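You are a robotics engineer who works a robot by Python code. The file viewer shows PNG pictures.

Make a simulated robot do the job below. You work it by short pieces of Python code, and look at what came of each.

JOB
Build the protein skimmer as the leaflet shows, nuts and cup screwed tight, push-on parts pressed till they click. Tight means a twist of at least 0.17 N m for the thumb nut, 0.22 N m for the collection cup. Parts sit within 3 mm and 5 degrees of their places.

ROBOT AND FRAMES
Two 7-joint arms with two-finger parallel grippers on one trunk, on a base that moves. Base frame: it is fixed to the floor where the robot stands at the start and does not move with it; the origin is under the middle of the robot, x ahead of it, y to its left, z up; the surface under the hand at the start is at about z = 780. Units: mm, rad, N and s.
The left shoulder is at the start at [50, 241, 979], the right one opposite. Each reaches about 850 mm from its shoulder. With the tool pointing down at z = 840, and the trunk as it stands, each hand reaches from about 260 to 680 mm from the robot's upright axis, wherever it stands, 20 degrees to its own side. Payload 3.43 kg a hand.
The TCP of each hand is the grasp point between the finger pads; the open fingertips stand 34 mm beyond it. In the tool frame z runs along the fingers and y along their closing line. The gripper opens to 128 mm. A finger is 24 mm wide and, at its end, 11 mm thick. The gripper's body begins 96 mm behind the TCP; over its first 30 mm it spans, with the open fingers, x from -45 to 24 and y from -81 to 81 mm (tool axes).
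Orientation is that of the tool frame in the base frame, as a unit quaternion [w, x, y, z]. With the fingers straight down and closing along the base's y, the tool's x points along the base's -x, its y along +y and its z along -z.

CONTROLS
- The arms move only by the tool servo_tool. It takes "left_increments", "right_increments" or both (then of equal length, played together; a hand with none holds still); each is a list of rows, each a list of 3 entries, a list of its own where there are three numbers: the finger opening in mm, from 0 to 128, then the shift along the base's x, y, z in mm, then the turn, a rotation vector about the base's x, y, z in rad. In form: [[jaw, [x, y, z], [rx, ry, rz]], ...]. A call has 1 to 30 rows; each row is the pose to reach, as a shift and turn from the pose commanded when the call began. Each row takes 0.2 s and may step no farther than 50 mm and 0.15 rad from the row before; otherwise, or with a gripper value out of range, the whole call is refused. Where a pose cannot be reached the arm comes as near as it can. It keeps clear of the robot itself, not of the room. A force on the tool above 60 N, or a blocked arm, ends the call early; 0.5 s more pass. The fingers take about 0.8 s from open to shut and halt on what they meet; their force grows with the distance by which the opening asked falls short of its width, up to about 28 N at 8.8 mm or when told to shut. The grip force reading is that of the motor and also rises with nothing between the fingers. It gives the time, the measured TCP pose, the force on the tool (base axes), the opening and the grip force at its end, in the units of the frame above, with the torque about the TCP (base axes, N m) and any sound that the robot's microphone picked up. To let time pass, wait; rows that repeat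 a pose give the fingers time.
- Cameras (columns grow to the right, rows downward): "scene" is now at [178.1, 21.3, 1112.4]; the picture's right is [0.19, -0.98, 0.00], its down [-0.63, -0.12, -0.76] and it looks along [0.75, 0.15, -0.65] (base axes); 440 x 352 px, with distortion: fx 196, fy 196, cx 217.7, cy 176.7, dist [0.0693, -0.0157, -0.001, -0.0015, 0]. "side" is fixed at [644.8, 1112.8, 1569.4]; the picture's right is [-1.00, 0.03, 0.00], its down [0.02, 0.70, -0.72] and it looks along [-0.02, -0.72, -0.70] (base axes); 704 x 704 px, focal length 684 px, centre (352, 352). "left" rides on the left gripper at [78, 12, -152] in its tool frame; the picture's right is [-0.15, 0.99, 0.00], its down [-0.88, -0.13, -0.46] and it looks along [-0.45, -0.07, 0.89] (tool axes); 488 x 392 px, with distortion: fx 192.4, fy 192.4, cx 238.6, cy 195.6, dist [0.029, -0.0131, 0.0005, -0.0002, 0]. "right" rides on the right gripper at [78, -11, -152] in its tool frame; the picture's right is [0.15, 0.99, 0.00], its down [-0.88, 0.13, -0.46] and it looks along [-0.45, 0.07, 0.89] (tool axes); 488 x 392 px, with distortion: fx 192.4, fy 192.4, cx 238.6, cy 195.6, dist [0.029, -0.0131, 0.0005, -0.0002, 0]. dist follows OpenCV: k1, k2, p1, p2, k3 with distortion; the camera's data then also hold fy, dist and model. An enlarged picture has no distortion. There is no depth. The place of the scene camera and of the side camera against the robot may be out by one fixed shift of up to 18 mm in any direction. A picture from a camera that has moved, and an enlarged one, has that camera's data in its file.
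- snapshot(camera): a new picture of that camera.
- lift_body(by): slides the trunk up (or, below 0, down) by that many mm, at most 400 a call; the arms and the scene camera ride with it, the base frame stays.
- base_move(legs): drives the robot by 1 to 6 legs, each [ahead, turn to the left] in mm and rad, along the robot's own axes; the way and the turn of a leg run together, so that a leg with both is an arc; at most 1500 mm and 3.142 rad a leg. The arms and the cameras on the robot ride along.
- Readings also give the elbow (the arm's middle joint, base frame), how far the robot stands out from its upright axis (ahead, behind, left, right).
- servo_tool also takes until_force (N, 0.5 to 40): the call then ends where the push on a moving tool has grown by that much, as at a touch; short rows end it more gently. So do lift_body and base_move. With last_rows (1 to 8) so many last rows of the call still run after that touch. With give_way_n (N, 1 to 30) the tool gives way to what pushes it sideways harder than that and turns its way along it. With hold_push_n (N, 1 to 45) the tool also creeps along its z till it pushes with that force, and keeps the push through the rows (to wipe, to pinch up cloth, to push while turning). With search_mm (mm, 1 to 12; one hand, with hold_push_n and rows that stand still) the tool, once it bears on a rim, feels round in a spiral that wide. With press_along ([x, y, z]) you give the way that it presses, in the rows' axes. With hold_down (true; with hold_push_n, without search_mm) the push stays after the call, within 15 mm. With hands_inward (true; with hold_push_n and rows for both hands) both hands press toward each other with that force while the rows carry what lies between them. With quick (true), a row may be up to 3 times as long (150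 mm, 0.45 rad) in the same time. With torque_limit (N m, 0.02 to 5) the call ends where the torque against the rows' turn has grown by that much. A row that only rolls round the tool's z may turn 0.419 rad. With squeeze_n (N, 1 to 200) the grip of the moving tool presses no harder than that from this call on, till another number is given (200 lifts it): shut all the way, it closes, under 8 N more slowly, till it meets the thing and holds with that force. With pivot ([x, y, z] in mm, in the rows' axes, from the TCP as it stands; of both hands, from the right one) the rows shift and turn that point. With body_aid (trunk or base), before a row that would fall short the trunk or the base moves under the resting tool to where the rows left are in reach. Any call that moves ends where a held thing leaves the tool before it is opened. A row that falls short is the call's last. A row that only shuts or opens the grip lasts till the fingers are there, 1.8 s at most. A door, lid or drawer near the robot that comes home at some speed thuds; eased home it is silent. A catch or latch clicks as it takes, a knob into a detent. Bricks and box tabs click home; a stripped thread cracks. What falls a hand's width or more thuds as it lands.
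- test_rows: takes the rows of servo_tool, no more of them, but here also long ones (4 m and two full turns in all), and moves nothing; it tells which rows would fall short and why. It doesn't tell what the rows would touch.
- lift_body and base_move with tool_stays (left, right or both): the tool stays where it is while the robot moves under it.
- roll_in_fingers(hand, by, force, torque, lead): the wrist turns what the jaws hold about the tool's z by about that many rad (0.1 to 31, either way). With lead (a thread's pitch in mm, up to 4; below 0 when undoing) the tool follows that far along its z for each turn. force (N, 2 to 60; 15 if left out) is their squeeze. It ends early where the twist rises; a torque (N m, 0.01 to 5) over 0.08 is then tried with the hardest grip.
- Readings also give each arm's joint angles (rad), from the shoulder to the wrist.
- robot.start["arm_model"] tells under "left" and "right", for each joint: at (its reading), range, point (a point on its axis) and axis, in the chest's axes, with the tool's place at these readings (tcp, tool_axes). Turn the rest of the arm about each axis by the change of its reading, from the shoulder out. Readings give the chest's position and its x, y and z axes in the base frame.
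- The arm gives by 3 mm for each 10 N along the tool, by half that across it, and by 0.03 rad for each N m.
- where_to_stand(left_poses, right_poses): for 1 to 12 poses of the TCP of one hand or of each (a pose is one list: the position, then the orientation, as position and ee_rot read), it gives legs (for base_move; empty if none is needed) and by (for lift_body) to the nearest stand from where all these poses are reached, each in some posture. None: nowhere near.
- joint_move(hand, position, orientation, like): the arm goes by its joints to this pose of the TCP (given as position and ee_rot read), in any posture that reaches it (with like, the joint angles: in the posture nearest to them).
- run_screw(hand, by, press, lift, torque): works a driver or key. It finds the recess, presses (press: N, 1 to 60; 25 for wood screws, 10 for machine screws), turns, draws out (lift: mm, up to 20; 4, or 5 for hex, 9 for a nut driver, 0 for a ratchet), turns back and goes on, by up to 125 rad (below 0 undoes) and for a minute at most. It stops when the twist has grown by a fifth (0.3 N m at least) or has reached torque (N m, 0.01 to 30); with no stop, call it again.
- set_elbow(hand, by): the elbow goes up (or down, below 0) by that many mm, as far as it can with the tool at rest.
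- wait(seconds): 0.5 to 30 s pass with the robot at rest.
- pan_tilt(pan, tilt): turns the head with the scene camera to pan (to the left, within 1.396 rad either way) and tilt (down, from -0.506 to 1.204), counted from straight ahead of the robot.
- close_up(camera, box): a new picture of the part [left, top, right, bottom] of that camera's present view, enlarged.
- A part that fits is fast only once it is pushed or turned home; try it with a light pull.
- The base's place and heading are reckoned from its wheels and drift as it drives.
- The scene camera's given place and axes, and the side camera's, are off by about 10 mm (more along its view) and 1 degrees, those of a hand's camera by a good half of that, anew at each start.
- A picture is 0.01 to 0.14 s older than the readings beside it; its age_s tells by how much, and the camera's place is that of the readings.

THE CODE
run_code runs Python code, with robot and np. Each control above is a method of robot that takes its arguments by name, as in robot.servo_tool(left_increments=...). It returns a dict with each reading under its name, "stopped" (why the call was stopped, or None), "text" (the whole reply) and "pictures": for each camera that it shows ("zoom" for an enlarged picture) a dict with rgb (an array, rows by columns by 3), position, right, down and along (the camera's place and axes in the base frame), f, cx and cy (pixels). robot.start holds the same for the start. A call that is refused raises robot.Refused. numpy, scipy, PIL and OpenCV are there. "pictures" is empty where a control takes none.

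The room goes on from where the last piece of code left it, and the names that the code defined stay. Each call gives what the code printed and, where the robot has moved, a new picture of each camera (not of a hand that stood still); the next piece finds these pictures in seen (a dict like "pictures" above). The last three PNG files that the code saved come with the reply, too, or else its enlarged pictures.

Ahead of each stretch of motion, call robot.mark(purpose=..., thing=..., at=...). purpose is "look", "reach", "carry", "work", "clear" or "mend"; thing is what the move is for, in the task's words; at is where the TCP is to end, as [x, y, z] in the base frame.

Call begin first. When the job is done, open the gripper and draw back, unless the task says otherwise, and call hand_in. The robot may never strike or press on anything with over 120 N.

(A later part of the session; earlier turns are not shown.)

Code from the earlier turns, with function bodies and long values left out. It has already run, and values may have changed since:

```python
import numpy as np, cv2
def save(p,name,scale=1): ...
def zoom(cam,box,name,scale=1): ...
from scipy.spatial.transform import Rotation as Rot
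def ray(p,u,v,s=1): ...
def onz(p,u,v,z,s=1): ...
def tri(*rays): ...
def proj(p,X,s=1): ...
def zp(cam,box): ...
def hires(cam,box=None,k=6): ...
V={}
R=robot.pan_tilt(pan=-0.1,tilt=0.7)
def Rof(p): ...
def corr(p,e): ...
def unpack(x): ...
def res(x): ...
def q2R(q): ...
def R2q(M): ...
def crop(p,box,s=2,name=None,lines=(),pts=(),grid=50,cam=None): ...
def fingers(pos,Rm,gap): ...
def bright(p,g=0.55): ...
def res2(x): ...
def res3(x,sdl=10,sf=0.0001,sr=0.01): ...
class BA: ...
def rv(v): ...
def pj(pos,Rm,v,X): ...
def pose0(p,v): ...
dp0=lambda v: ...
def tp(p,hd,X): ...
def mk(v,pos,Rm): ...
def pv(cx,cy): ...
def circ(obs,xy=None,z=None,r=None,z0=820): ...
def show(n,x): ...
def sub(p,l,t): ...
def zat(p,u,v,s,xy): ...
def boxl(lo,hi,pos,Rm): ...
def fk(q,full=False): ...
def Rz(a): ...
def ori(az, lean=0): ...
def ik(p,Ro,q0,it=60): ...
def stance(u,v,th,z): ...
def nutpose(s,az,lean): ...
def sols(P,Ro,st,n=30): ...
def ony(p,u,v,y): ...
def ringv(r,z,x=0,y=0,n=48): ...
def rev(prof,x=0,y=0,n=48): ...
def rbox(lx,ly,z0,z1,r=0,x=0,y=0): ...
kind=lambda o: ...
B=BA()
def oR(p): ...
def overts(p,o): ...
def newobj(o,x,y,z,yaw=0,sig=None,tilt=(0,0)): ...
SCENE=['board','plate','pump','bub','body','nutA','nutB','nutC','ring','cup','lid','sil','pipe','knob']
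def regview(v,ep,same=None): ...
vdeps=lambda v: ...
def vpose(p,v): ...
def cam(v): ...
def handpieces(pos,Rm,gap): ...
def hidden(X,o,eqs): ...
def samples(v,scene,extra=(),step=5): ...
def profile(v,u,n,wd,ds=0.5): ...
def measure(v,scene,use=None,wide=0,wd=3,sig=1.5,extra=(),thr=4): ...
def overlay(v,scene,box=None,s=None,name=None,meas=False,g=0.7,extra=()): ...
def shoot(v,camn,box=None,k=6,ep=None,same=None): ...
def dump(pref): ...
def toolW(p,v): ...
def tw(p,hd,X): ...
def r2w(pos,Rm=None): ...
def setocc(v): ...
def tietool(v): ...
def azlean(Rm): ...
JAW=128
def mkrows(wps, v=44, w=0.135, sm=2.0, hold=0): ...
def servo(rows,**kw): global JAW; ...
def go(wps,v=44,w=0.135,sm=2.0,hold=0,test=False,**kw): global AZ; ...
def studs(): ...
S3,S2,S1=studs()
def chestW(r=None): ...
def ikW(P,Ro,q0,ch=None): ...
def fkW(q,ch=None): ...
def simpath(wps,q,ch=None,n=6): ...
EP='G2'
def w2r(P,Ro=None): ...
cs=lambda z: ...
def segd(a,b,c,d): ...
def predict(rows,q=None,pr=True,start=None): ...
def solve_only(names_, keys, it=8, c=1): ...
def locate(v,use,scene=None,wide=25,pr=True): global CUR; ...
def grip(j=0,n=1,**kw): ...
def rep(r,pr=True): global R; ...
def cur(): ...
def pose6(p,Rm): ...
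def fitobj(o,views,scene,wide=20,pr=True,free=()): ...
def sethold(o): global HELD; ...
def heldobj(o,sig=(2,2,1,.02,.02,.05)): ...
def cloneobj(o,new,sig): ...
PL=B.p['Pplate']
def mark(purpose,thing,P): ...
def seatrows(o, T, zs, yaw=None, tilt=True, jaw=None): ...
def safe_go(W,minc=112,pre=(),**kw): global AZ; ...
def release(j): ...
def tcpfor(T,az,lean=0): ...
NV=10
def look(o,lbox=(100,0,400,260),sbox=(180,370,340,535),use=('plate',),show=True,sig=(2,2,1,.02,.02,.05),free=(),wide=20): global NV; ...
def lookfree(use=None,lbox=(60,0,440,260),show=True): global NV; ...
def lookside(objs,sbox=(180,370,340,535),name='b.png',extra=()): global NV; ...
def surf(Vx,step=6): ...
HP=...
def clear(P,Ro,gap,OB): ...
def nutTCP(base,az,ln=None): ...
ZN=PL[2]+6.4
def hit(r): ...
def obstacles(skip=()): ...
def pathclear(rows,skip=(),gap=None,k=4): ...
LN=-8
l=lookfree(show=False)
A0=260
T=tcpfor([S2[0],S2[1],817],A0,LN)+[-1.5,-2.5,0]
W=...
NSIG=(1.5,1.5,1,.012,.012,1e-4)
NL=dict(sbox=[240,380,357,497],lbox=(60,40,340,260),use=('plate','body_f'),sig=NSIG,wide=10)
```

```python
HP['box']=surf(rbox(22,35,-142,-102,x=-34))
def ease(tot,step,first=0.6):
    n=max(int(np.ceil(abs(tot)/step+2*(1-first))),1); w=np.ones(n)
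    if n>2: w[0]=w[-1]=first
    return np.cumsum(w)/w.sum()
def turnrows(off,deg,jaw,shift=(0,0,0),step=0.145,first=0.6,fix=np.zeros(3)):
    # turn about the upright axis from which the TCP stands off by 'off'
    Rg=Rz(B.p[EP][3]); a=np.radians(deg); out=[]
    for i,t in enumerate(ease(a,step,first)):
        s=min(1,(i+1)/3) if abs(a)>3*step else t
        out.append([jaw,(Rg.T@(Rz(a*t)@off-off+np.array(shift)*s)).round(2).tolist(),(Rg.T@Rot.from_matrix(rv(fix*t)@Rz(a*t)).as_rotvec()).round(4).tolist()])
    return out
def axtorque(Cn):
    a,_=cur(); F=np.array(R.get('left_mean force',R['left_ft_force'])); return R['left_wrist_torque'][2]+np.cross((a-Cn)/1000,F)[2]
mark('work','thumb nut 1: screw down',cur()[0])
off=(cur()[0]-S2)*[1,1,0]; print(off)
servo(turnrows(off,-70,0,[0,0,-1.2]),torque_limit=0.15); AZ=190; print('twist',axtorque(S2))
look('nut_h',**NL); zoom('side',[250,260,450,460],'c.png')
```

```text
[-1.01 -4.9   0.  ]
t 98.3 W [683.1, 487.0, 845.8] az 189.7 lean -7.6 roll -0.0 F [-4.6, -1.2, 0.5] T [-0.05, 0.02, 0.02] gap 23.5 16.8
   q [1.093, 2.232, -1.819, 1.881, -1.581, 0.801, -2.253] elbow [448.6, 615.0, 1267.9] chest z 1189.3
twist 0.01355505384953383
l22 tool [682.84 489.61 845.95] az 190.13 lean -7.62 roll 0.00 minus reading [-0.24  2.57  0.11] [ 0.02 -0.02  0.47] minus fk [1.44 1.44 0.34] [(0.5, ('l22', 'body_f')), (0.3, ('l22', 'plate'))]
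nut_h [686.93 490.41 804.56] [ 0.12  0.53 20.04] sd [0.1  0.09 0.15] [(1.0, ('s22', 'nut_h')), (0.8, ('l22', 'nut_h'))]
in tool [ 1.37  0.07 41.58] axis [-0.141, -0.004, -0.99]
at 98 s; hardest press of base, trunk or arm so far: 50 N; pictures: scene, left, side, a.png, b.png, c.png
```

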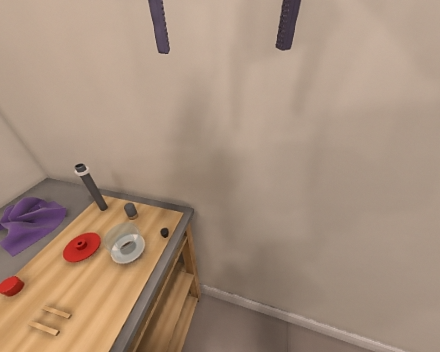

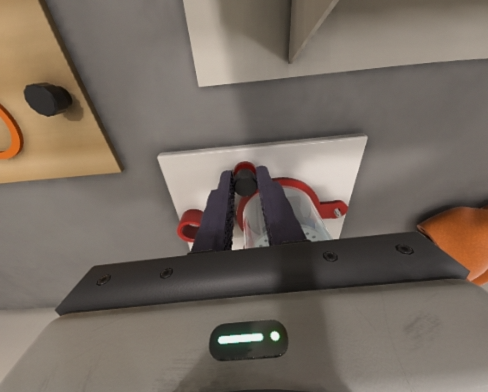

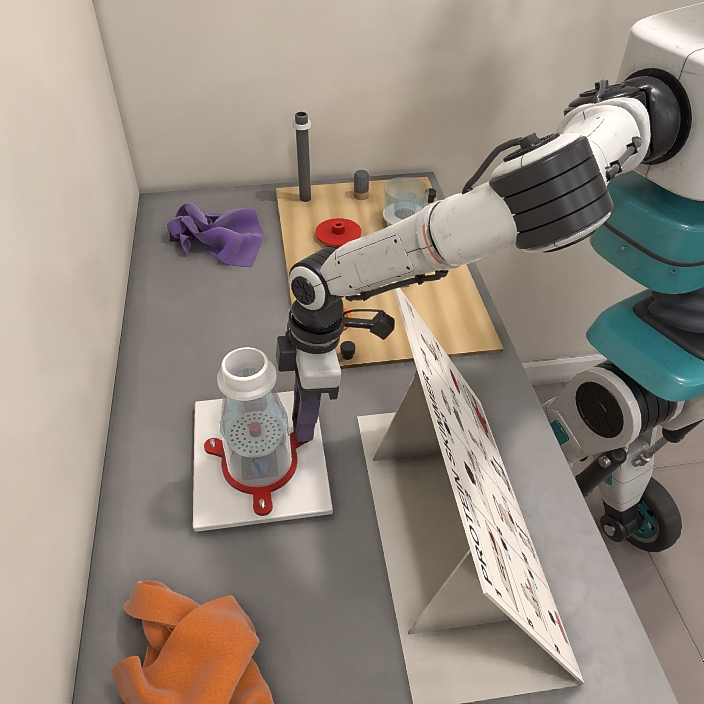

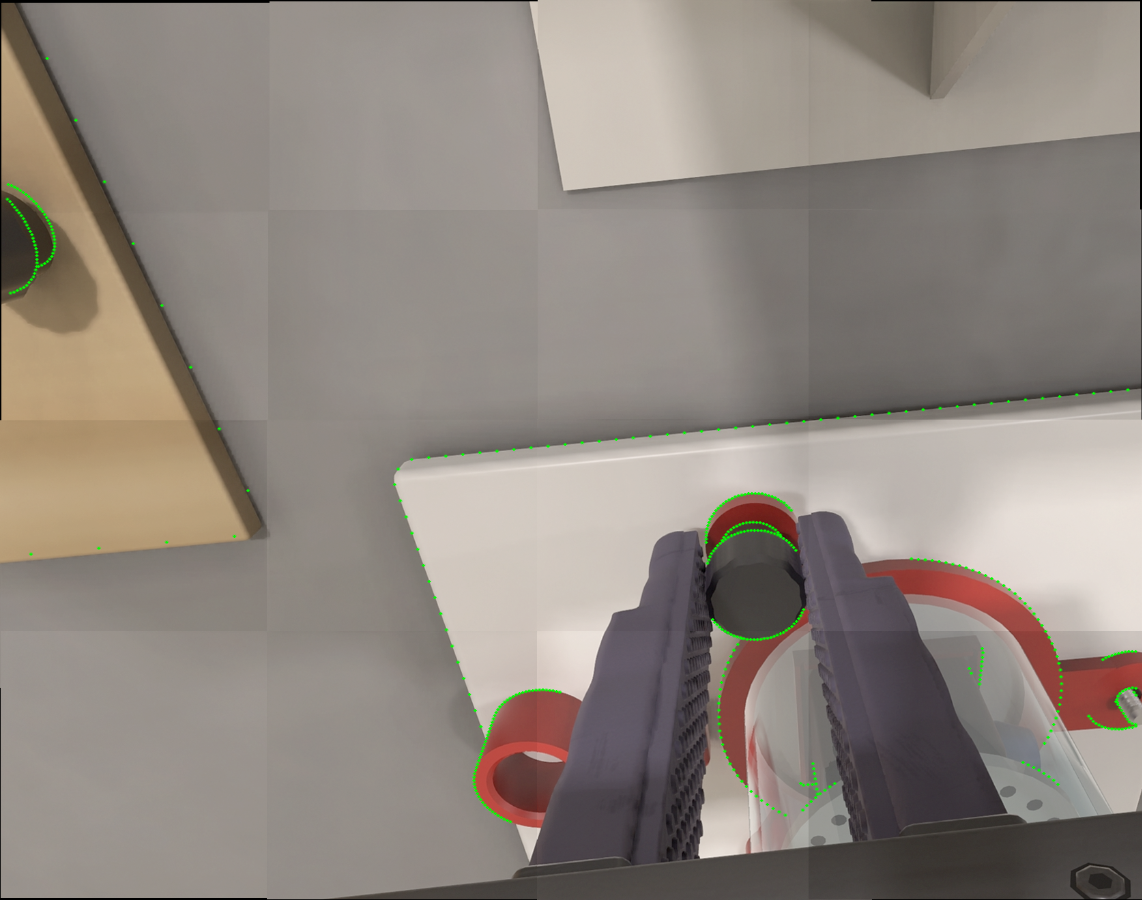

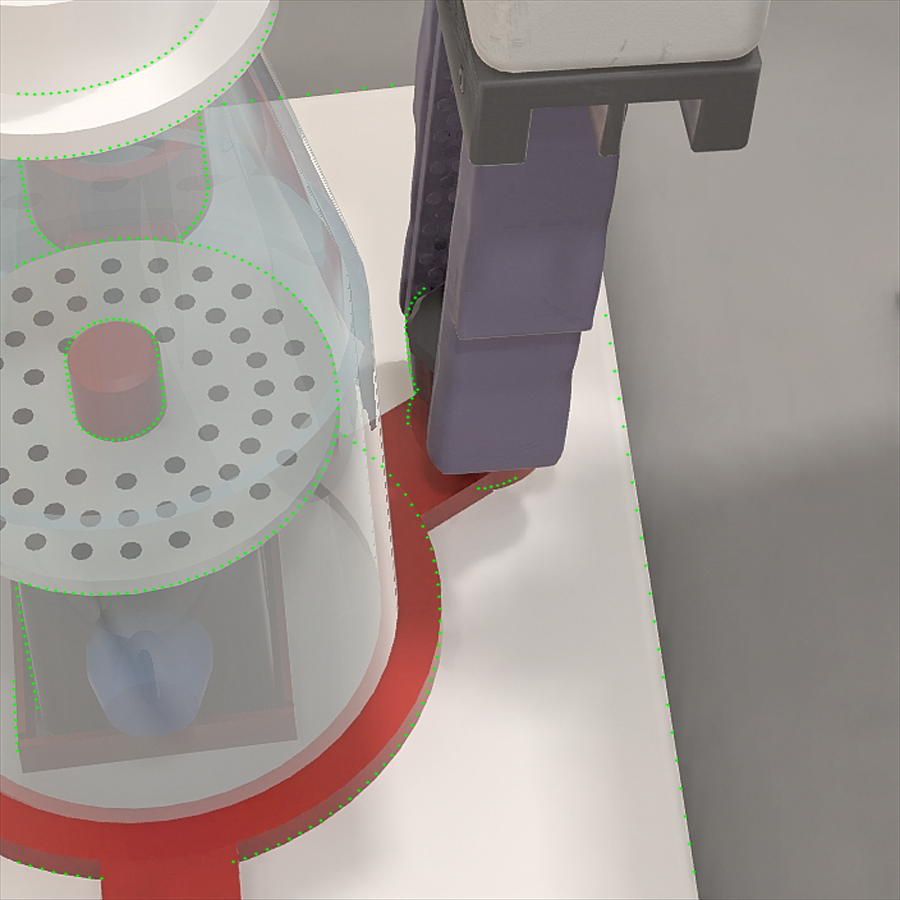

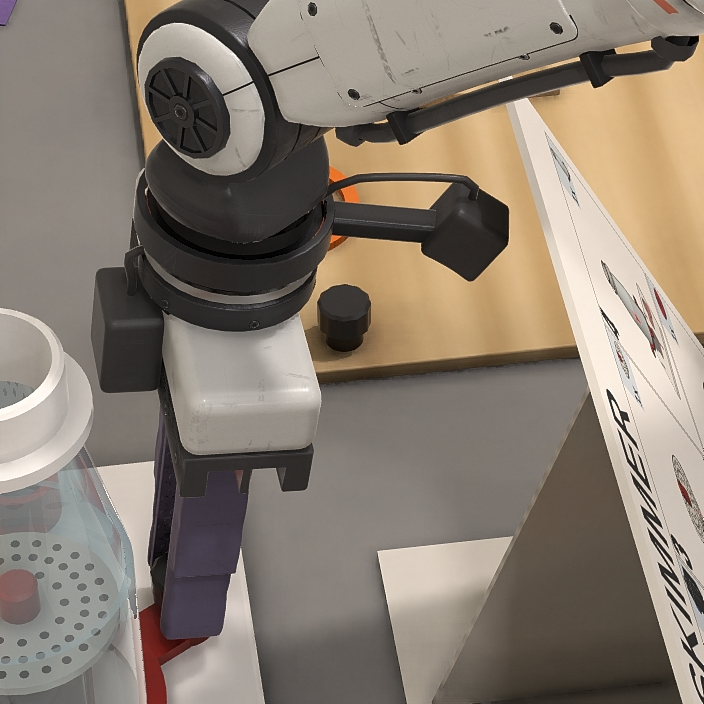

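```python
ASM=['pump_f','bub_f','body_f']
def trackplate(extra=(),sbox=(180,375,345,540),pr=True):
    global NV,S1,S2,S3,PL
    NV+=1; s='s%d'%NV; shoot(s,'side',sbox); setocc(s); P0_=B.p['Pplate'].copy()
    newobj('plate',*P0_[:3],P0_[5],[10,10,.01,1e-5,1e-5,.1]); P=fitobj('plate',[s],SCENE+list(extra),wide=20,pr=False)
    for o in ASM:
        Q=B.p['P'+o]; X=Rz(P[5]-P0_[5])@(Q[:3]-P0_[:3])+P[:3]; newobj(o,*X,Q[5]+P[5]-P0_[5],[1,1,.05,1e-3,1e-3,.01 if kind(o) in('body','pump') else 1e-4],Q[3:5])
    fitobj('body_f',[s],SCENE+list(extra),wide=0,pr=False)
    S3,S2,S1=studs(); PL=B.p['Pplate']
    if pr: print('plate',PL[:2],'%.2f'%np.degrees(PL[5]),'moved',PL[:2]-P0_[:2],'%.2f'%np.degrees(PL[5]-P0_[5]),'body off',B.p['Pbody_f'][:2]-PL[:2])
    return s
STUD=lambda i:{1:S1,2:S2,3:S3}[i]
NZ=804.0
def nutlook(i,show=False,lbox=(60,40,400,260)):
    global NV,NZ
    S=STUD(i); newobj('nut_h',S[0],S[1],NZ); s=trackplate(['nut_h']); S=STUD(i)
    newobj('nut_h',S[0],S[1],NZ,0,[.3,.3,2,.005,.005,1e-4])
    l='l%d'%NV; shoot(l,'left',lbox); locate(l,['plate','body_f','board'],SCENE+['nut_h'],wide=12,pr=False); V[s]['occ']=V[l]['occ']
    P=fitobj('nut_h',[l,s],SCENE,wide=8,pr=False); NZ=P[2]; a,Rm=cur()
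    print('nut off',P[:2]-S[:2],'gap to ear %.2f'%(NZ-ZN),'tilt',np.degrees(P[3:5]),'| head in tool',Rm.T@(np.array([S[0],S[1],NZ+17.8])-a),'az %.1f lean %.1f roll %.1f'%(*azlean(Rm),np.degrees(Rm[2,1])),'tool z %.2f'%a[2])
    if show: overlay(l,SCENE+['nut_h'],'nut_h',name='a.png'); overlay(s,SCENE+['nut_h'],name='b.png')
    for v in list(V):
        if v[1:].isdigit() and 20<int(v[1:])<NV-3: V[v].pop('g',None)
    return l,s
def backrows(i,az,jaw=32,dz=0,step=0.26):
    a,Rm=cur(); S=STUD(i); az0,l0=azlean(Rm); az0+=360*np.round((AZ-az0)/360); off=(a-S)*[1,1,0]
    T,Ro=nutTCP([S[0],S[1],NZ+dz],az); d=np.radians(az-az0)
    fix=Rot.from_matrix(Ro@(Rz(d)@Rm).T).as_rotvec()
    return turnrows(off,az-az0,jaw,T-(a+Rz(d)@off-off),step=step,first=0.5,fix=fix)
def back(i,az,dz=0):
    global AZ
    servo([[32,[0,0,dz],[0,0,0]]]*0+[[32,[0,0,0],[0,0,0]]]+backrows(i,az,dz=dz),quick=True); AZ=az
nutlook(2)
back(2,262,dz=0.5)
nutlook(2,True)
```

```text
plate [746.21 535.71] 96.96 moved [-0.46  0.38] -0.30 body off [-0.43  0.71]
nut off [-0.19 -0.01] gap to ear 2.23 tilt [0.04 0.27] | head in tool [-1.56 -0.01 24.78] az 189.8 lean -7.6 roll -0.0 tool z 845.87
t 100.6 W [688.4, 481.8, 845.9] az 262.3 lean -8.3 roll -0.0 F [-0.1, 0.2, 0.9] T [-0.01, 0.01, -0.01] gap 31.4 0.1
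   q [1.07, 2.107, -1.738, 1.801, -1.578, 1.012, -0.934] elbow [483.7, 595.8, 1255.5] chest z 1189.0
plate [746.22 535.72] 96.96 moved [0.01 0.  ] 0.00 body off [-0.43  0.7 ]
nut off [-0.08 -0.04] gap to ear 1.99 tilt [-0.27  0.04] | head in tool [-3.21  1.85 24.32] az 262.3 lean -8.2 roll -0.2 tool z 844.89
at 101 s; hardest press of base, trunk or arm so far: 50 N; pictures: scene, left, side, a.png, b.png
```

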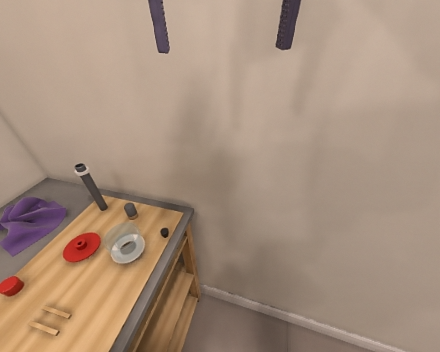

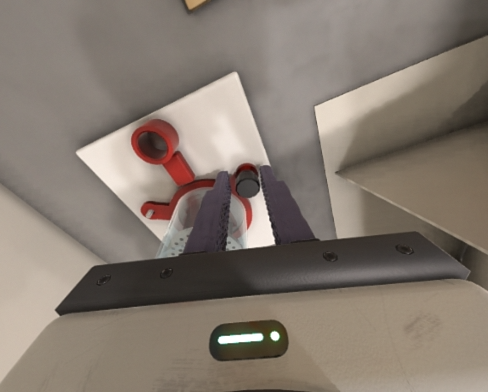

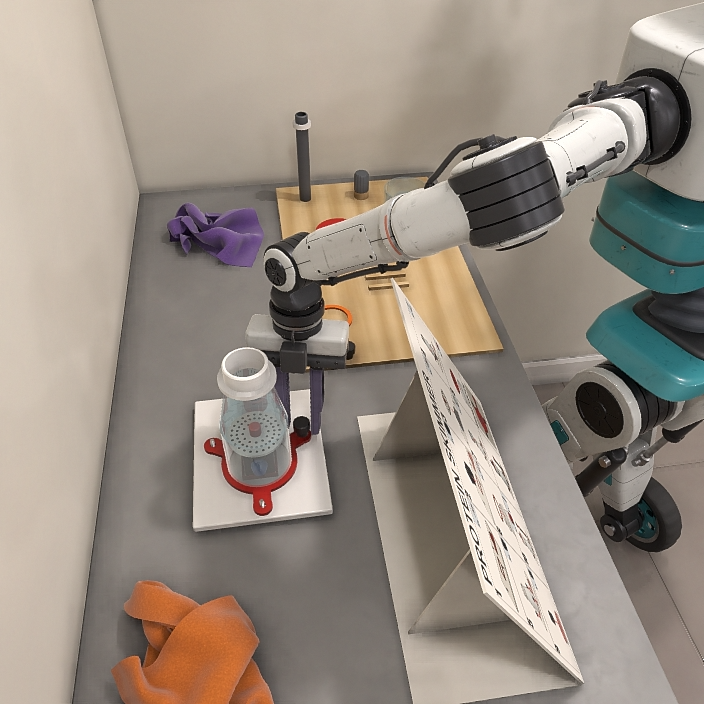

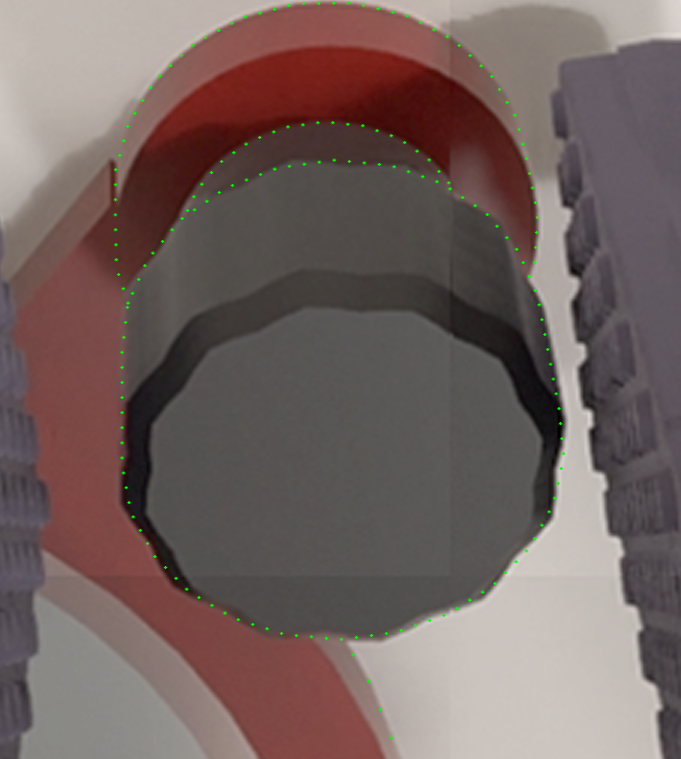

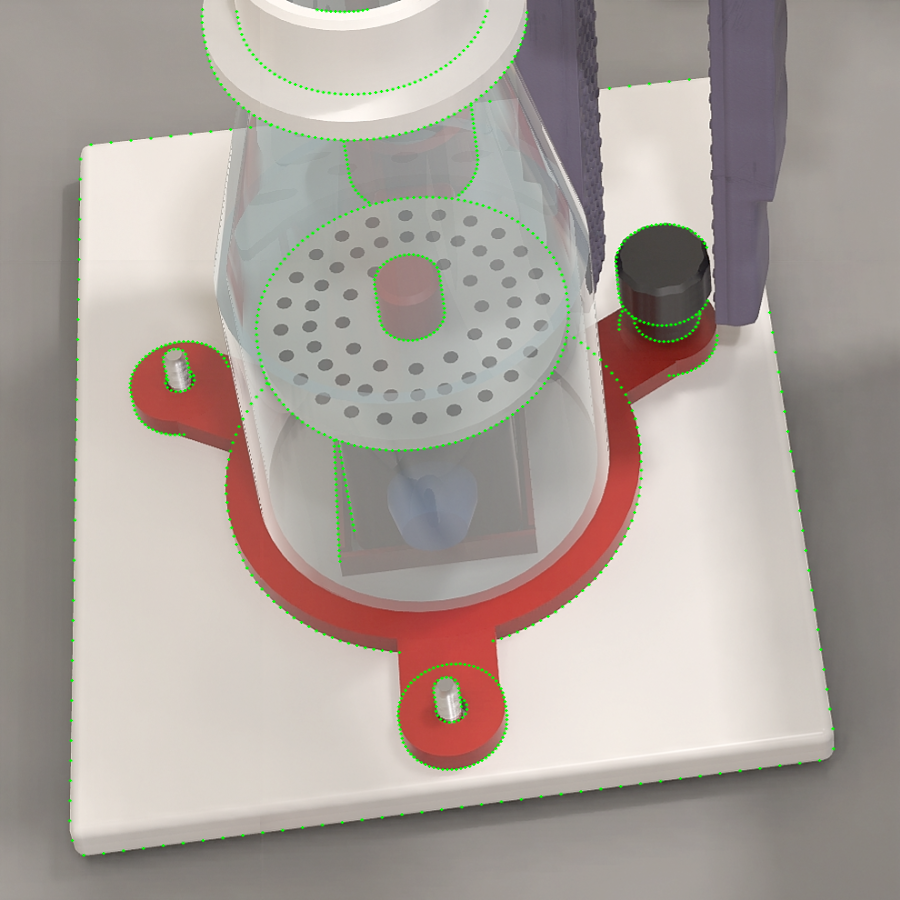

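```python
def back(i,az,dz=0):
    global AZ
    F=np.array(R['left_ft_force']); c=(F*[.25,.25,.3]+[0,0,1.0]).round(2)
    servo([[32,c.tolist(),[0,0,0]],[32,c.tolist(),[0,0,0]]]+[[j,(np.array(d)+c).round(2).tolist(),r_] for j,d,r_ in backrows(i,az,dz=dz)],quick=True); AZ=az
def stroke(i,az,push=2.2,sq=18,lim=0.13,step=0.145):
    global AZ
    a,Rm=cur(); S=STUD(i); h=Rm.T@(np.array([S[0],S[1],NZ+17.8])-a); d=Rm[:,1]*h[1]*[1,1,0]
    dr=(Rz(B.p[EP][3]).T@d).round(2).tolist()
    robot.servo_tool(left_increments=([[0,dr,[0,0,0]]] if abs(h[1])>0.5 else [])+[[0,dr if abs(h[1])>0.5 else [0,0,0],[0,0,0]]],squeeze_n=sq) if False else None
    if abs(h[1])<=0.5: d=d*0; dr=[0,0,0]
    servo([[0,dr,[0,0,0]]]*2,squeeze_n=sq)
    az0=azlean(Rm)[0]; az0+=360*np.round((AZ-az0)/360)
    r=servo(turnrows((a+d-S)*[1,1,0],az-az0,0,[0,0,-push],step=step),torque_limit=lim)
    a1=azlean(cur()[1])[0]; AZ=a1+360*np.round((az-a1)/360); print('TWIST %.3f'%axtorque(S)); return r['stopped']
st_=stroke(2,174); nutlook(2,True)
```

```text
t 101.6 W [686.1, 482.6, 844.8] az 262.2 lean -8.2 roll -0.1 F [-0.4, -0.5, 0.2] T [-0.01, -0.02, -0.05] gap 23.5 16.4
   q [1.066, 2.114, -1.74, 1.812, -1.581, 1.009, -0.93] elbow [477.0, 598.1, 1255.9] chest z 1189.0
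t 104.4 W [679.9, 489.9, 845.2] az 173.7 lean -8.5 roll -0.1 F [-0.1, 1.1, 4.0] T [-0.06, -0.06, 0.02] gap 23.5 16.7
   q [1.11, 2.258, -1.845, 1.881, -1.546, 0.761, -2.585] elbow [441.0, 620.1, 1267.2] chest z 1188.9
TWIST 0.012
plate [746.16 535.71] 96.94 moved [-0.06 -0.01] -0.02 body off [-0.41  0.68]
nut off [-0.29  0.07] gap to ear 2.13 tilt [0.03 0.18] | head in tool [-3.19  0.   24.3 ] az 173.8 lean -8.3 roll -0.1 tool z 845.01
at 104 s; hardest press of base, trunk or arm so far: 50 N; pictures: scene, left, side, a.png, b.png
```

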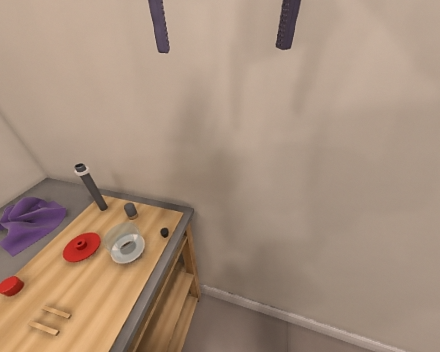

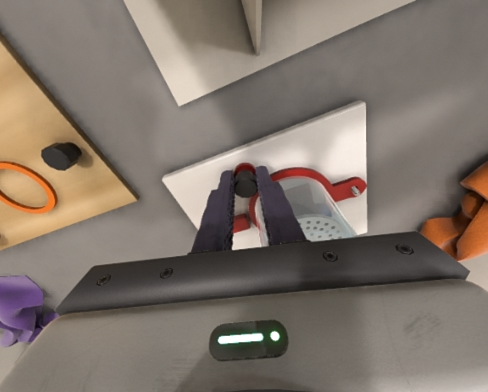

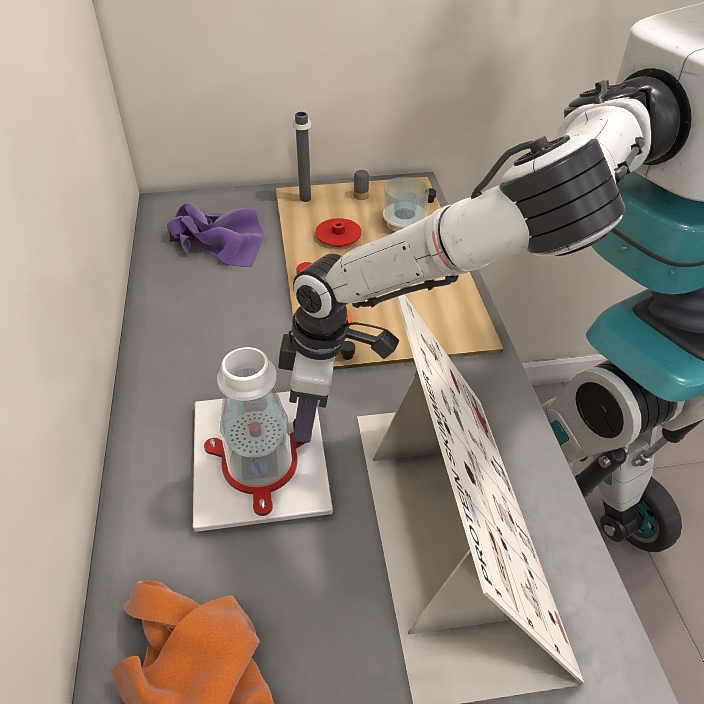

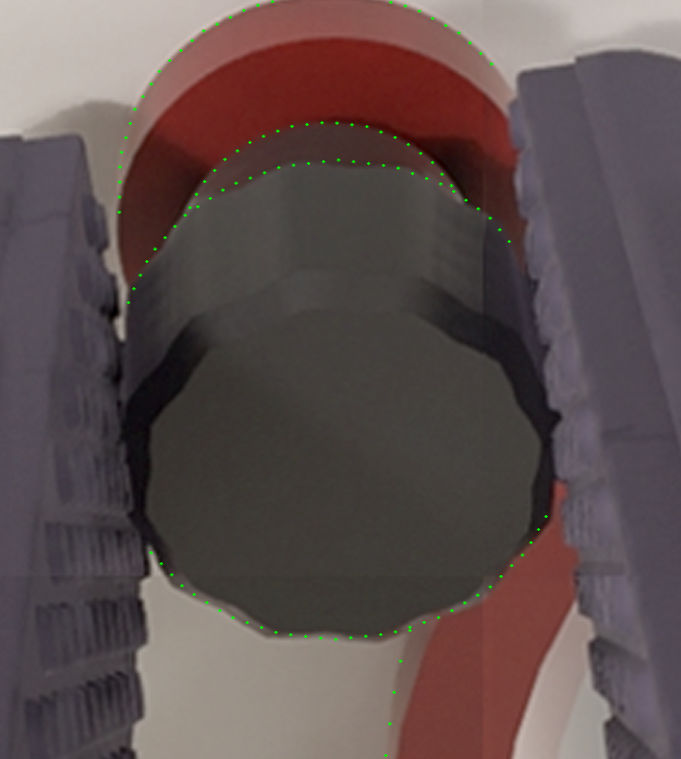

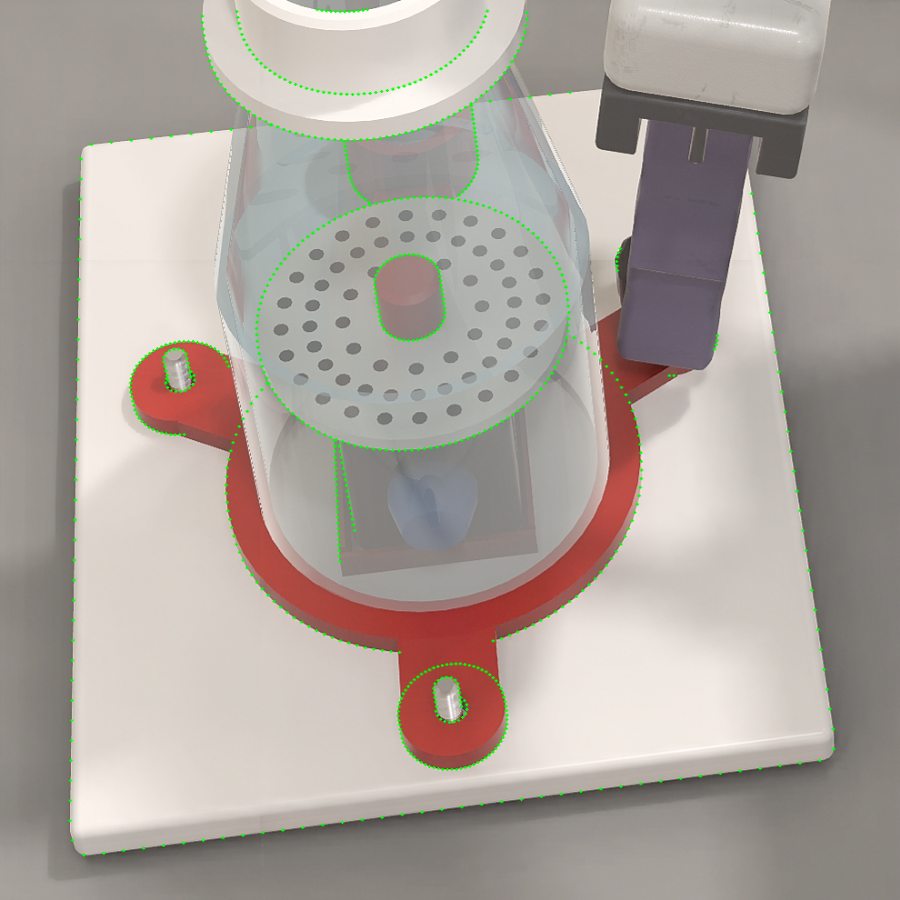

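```python
back(2,262); nutlook(2)
st_=stroke(2,174,push=2.5); nutlook(2)
if not st_:
    back(2,262); nutlook(2,True)
```

```text
t 106.5 W [685.9, 483.7, 846.5] az 262.1 lean -8.3 roll 0.0 F [-0.5, 0.7, -0.4] T [0.01, 0.04, 0.01] gap 32.3 0.0
   q [1.051, 2.114, -1.731, 1.808, -1.569, 1.004, -0.942] elbow [481.3, 598.1, 1257.4] chest z 1190.6
plate [746.16 535.71] 96.95 moved [ 0. -0.] 0.01 body off [-0.4   0.68]
nut off [-0.07 -0.07] gap to ear 1.73 tilt [-0.3   0.05] | head in tool [-1.35 -0.5  25.62] az 262.0 lean -8.3 roll -0.0 tool z 846.18
t 107.7 W [686.1, 483.7, 846.5] az 262.0 lean -8.5 roll -0.1 F [3.7, 1.0, -0.5] T [0.03, -0.02, 0.0] gap 23.5 16.3
   q [1.051, 2.114, -1.731, 1.81, -1.573, 1.002, -0.939] elbow [477.3, 595.6, 1260.3] chest z 1190.6
   >> left_mean force: [0.98, 0.25, -0.05]
t 110.5 W [682.6, 487.9, 847.4] az 173.9 lean -8.3 roll 0.1 F [0.2, 3.3, 4.6] T [-0.03, 0.01, 0.04] gap 23.5 16.7
   q [1.089, 2.25, -1.831, 1.876, -1.538, 0.759, -2.581] elbow [442.5, 614.7, 1268.4] chest z 1188.8
TWIST 0.026
plate [746.01 535.71] 96.90 moved [-0.15  0.01] -0.05 body off [-0.38  0.67]
nut off [-0.44  0.14] gap to ear 2.49 tilt [-0.02  0.2 ] | head in tool [-1.51 -0.05 25.28] az 174.0 lean -8.0 roll 0.0 tool z 846.60
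t 112.6 W [685.6, 482.3, 846.9] az 261.8 lean -8.0 roll 0.1 F [-0.3, -0.3, 0.5] T [0.01, 0.0, -0.01] gap 32.5 0.0
   q [1.038, 2.11, -1.723, 1.801, -1.552, 1.0, -0.951] elbow [479.8, 593.7, 1261.0] chest z 1188.6
plate [746.01 535.72] 96.90 moved [0. 0.] 0.00 body off [-0.37  0.65]
nut off [-0.1  -0.07] gap to ear 1.49 tilt [-0.27  0.07] | head in tool [-2.62  0.82 25.85] az 262.0 lean -7.9 roll 0.1 tool z 846.02
at 113 s; hardest press of base, trunk or arm so far: 50 N; pictures: scene, left, side, a.png, b.png
```

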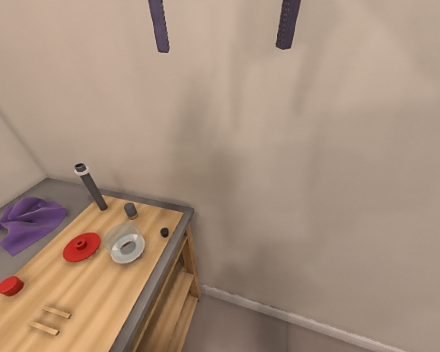

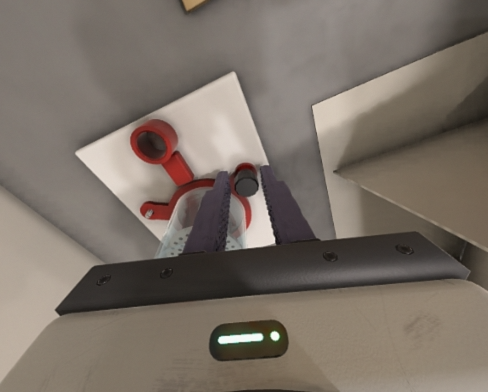

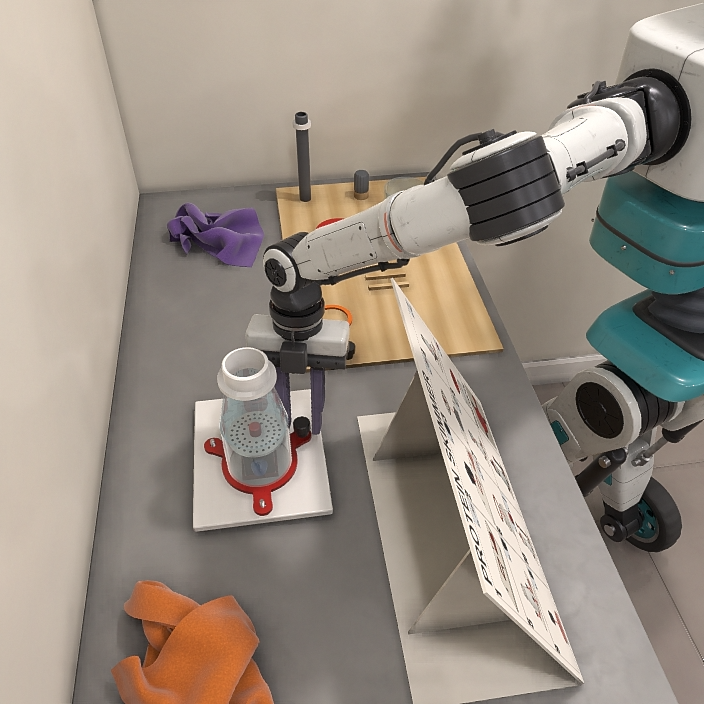

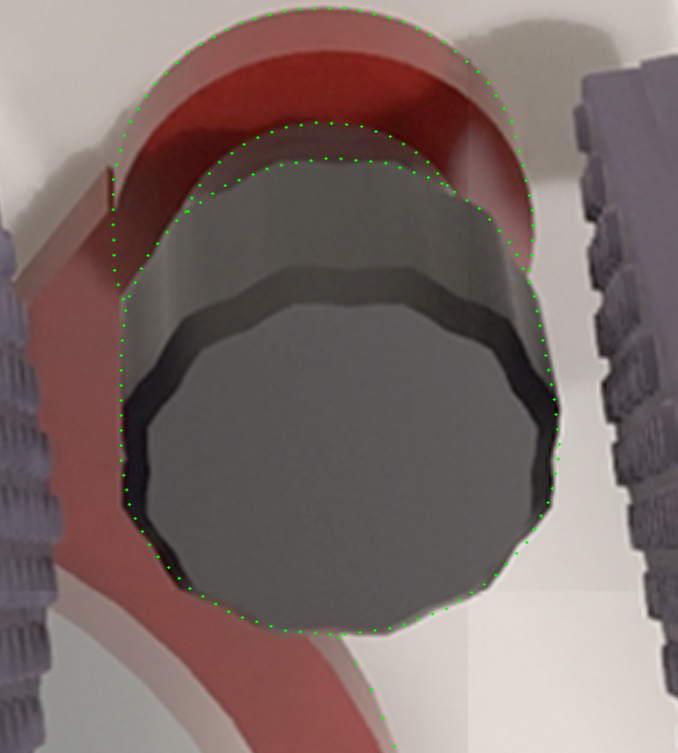

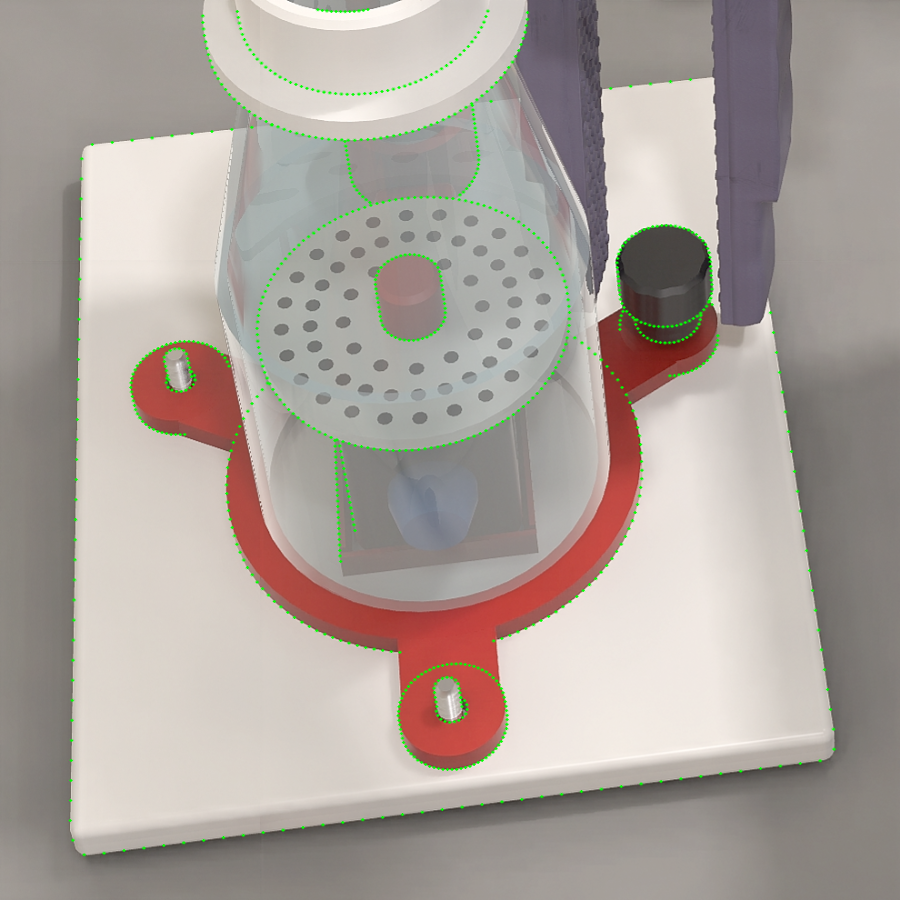

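```python
QUIET=True
def servo(rows,**kw):
    global JAW
    r=robot.servo_tool(left_increments=rows,**kw); JAW=rows[-1][0]
    return rep(r,pr=(not QUIET) or bool(r['stopped']) or 'heard' in r['text'] or 'leant' in r['text'])
def endlook(i):
    global NZ
    z=NZ; import io,contextlib
    with contextlib.redirect_stdout(io.StringIO()): nutlook(i)
    NZ=z-0.24
def rundown(i,hi,lo,nmax,stopgap=0.3,**kw):
    for k in range(nmax):
        st_=stroke(i,lo,**kw); print('  F',R['left_ft_force'],'T',R['left_wrist_torque'],'az',round(AZ,1),'elbow',R['left_elbow']); endlook(i)
        if st_ or axtorque(STUD(i))>0.1: return 'twist'
        back(i,hi)
        nutlook(i,True)
        if R['stopped']: return 'stopped'
        if NZ-ZN<stopgap: return 'near'
print(rundown(2,263,173,5,push=2))
```

```text
TWIST 0.032
  F [3.8, 1.9, 0.6] T [0.02, 0.04, 0.04] az 172.7 elbow [437.7, 620.3, 1269.3]
plate [745.87 535.72] 96.86 moved [0. 0.] 0.00 body off [-0.33  0.64]
nut off [-0.11 -0.08] gap to ear 1.23 tilt [-0.25  0.11] | head in tool [-2.58 -0.27 25.59] az 263.4 lean -7.8 roll -0.0 tool z 845.53
TWIST 0.009
  F [-1.9, -0.5, 7.6] T [-0.04, 0.04, 0.01] az 172.9 elbow [442.8, 616.5, 1265.5]
plate [745.82 535.71] 96.85 moved [0. 0.] 0.00 body off [-0.35  0.61]
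nut off [-0.1  -0.08] gap to ear 0.96 tilt [-0.24  0.13] | head in tool [-2.9  -0.37 25.67] az 263.2 lean -7.7 roll 0.4 tool z 845.30
TWIST 0.013
  F [-0.2, 1.0, 4.7] T [-0.06, 0.03, 0.02] az 172.8 elbow [440.5, 614.6, 1272.2]
plate [745.68 535.72] 96.79 moved [ 0. -0.] 0.00 body off [-0.34  0.56]
nut off [-0.11 -0.08] gap to ear 0.73 tilt [-0.25  0.12] | head in tool [-3.25  1.29 25.56] az 262.7 lean -7.8 roll 0.2 tool z 844.90
TWIST 0.024
  F [0.0, 0.8, 7.9] T [-0.14, 0.0, 0.03] az 173.0 elbow [443.3, 616.3, 1269.8]
plate [745.66 535.71] 96.79 moved [0. 0.] 0.00 body off [-0.38  0.54]
nut off [-0.1  -0.07] gap to ear 0.46 tilt [-0.24  0.13] | head in tool [-2.49 -0.83 25.99] az 262.9 lean -7.8 roll 0.1 tool z 845.17
TWIST 0.027
  F [-3.6, -0.7, 4.9] T [0.08, -0.01, 0.03] az 172.8 elbow [446.4, 615.7, 1268.8]
plate [745.66 535.7 ] 96.80 moved [0. 0.] 0.00 body off [-0.4   0.52]
nut off [-0.07 -0.08] gap to ear 0.18 tilt [-0.19 -0.01] | head in tool [-2.9  -1.42 24.32] az 263.2 lean -8.3 roll -0.1 tool z 843.12
near
at 144 s; hardest press of base, trunk or arm so far: 50 N; pictures: scene, side, a.png, b.png
```

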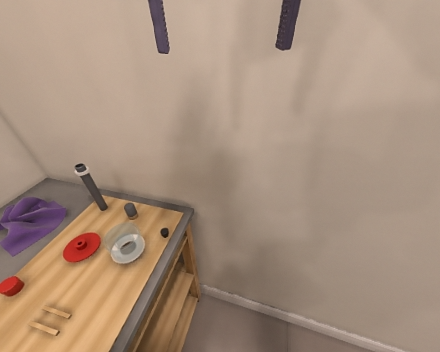

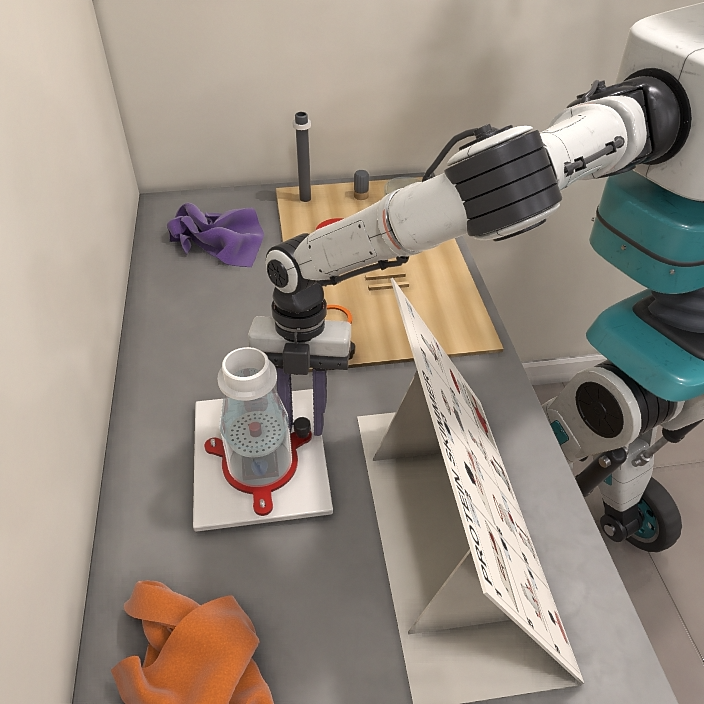

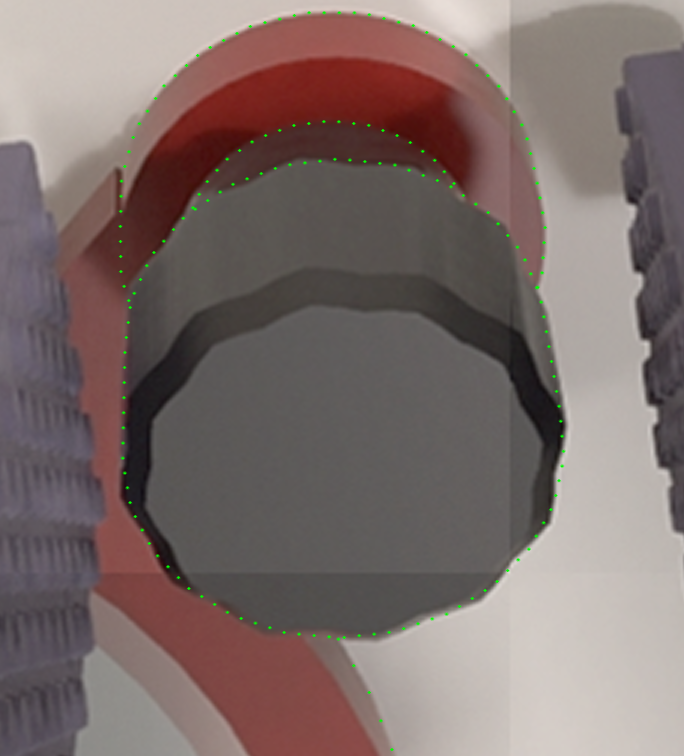

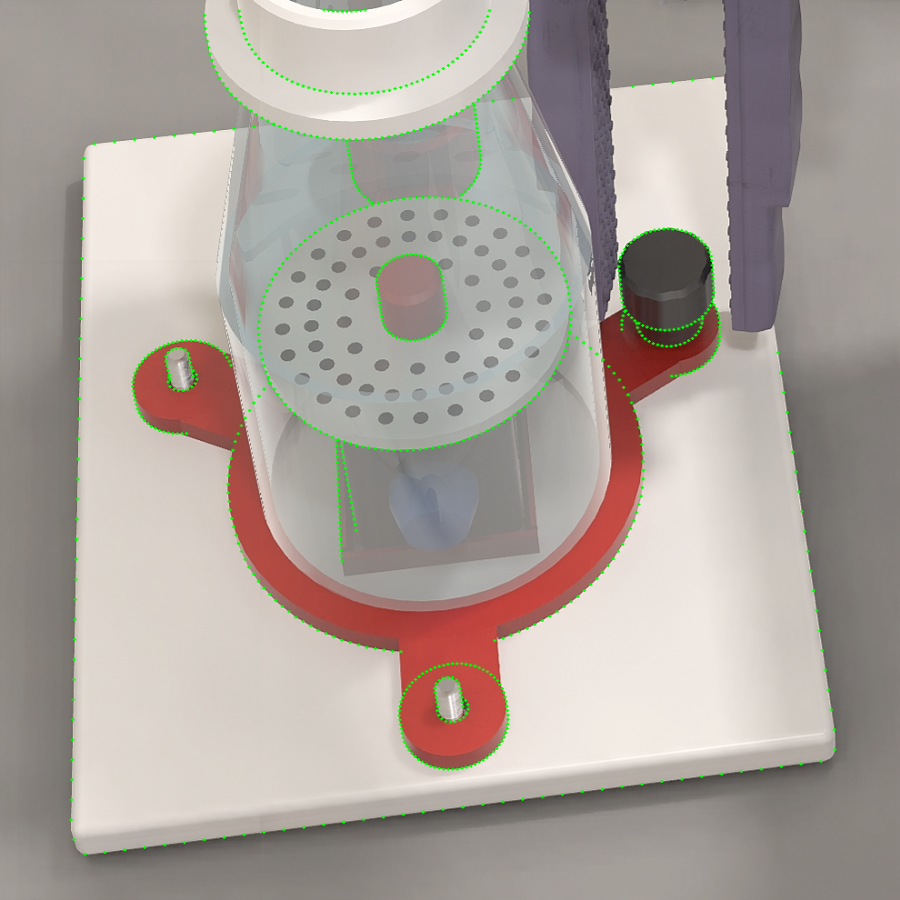

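```python
QUIET=False
st_=stroke(2,173,push=2.5,lim=0.12,step=0.075); endlook(2); print(AZ,PL[:2],np.degrees(PL[5]))
```

```text
t 145.4 W [685.0, 481.3, 843.9] az 263.4 lean -8.3 roll 0.2 F [0.0, 0.1, 0.0] T [0.0, -0.02, 0.02] gap 23.4 16.9
   q [1.007, 2.098, -1.716, 1.799, -1.548, 0.983, -0.92] elbow [484.5, 593.4, 1261.1] chest z 1189.2
t 150.2 W [680.4, 489.6, 844.2] az 172.8 lean -8.4 roll 0.1 F [-2.8, 1.7, 5.0] T [-0.03, 0.04, 0.02] gap 23.4 16.3
   q [1.059, 2.243, -1.838, 1.876, -1.522, 0.721, -2.602] elbow [446.2, 613.9, 1273.3] chest z 1190.3
TWIST 0.005
172.77820479027915 [745.67 535.7 ] 96.79541931131014
at 150 s; hardest press of base, trunk or arm so far: 50 N; pictures: scene, left, side, 1210_zoom.png, 1211_zoom.png, 1212_zoom.png
```

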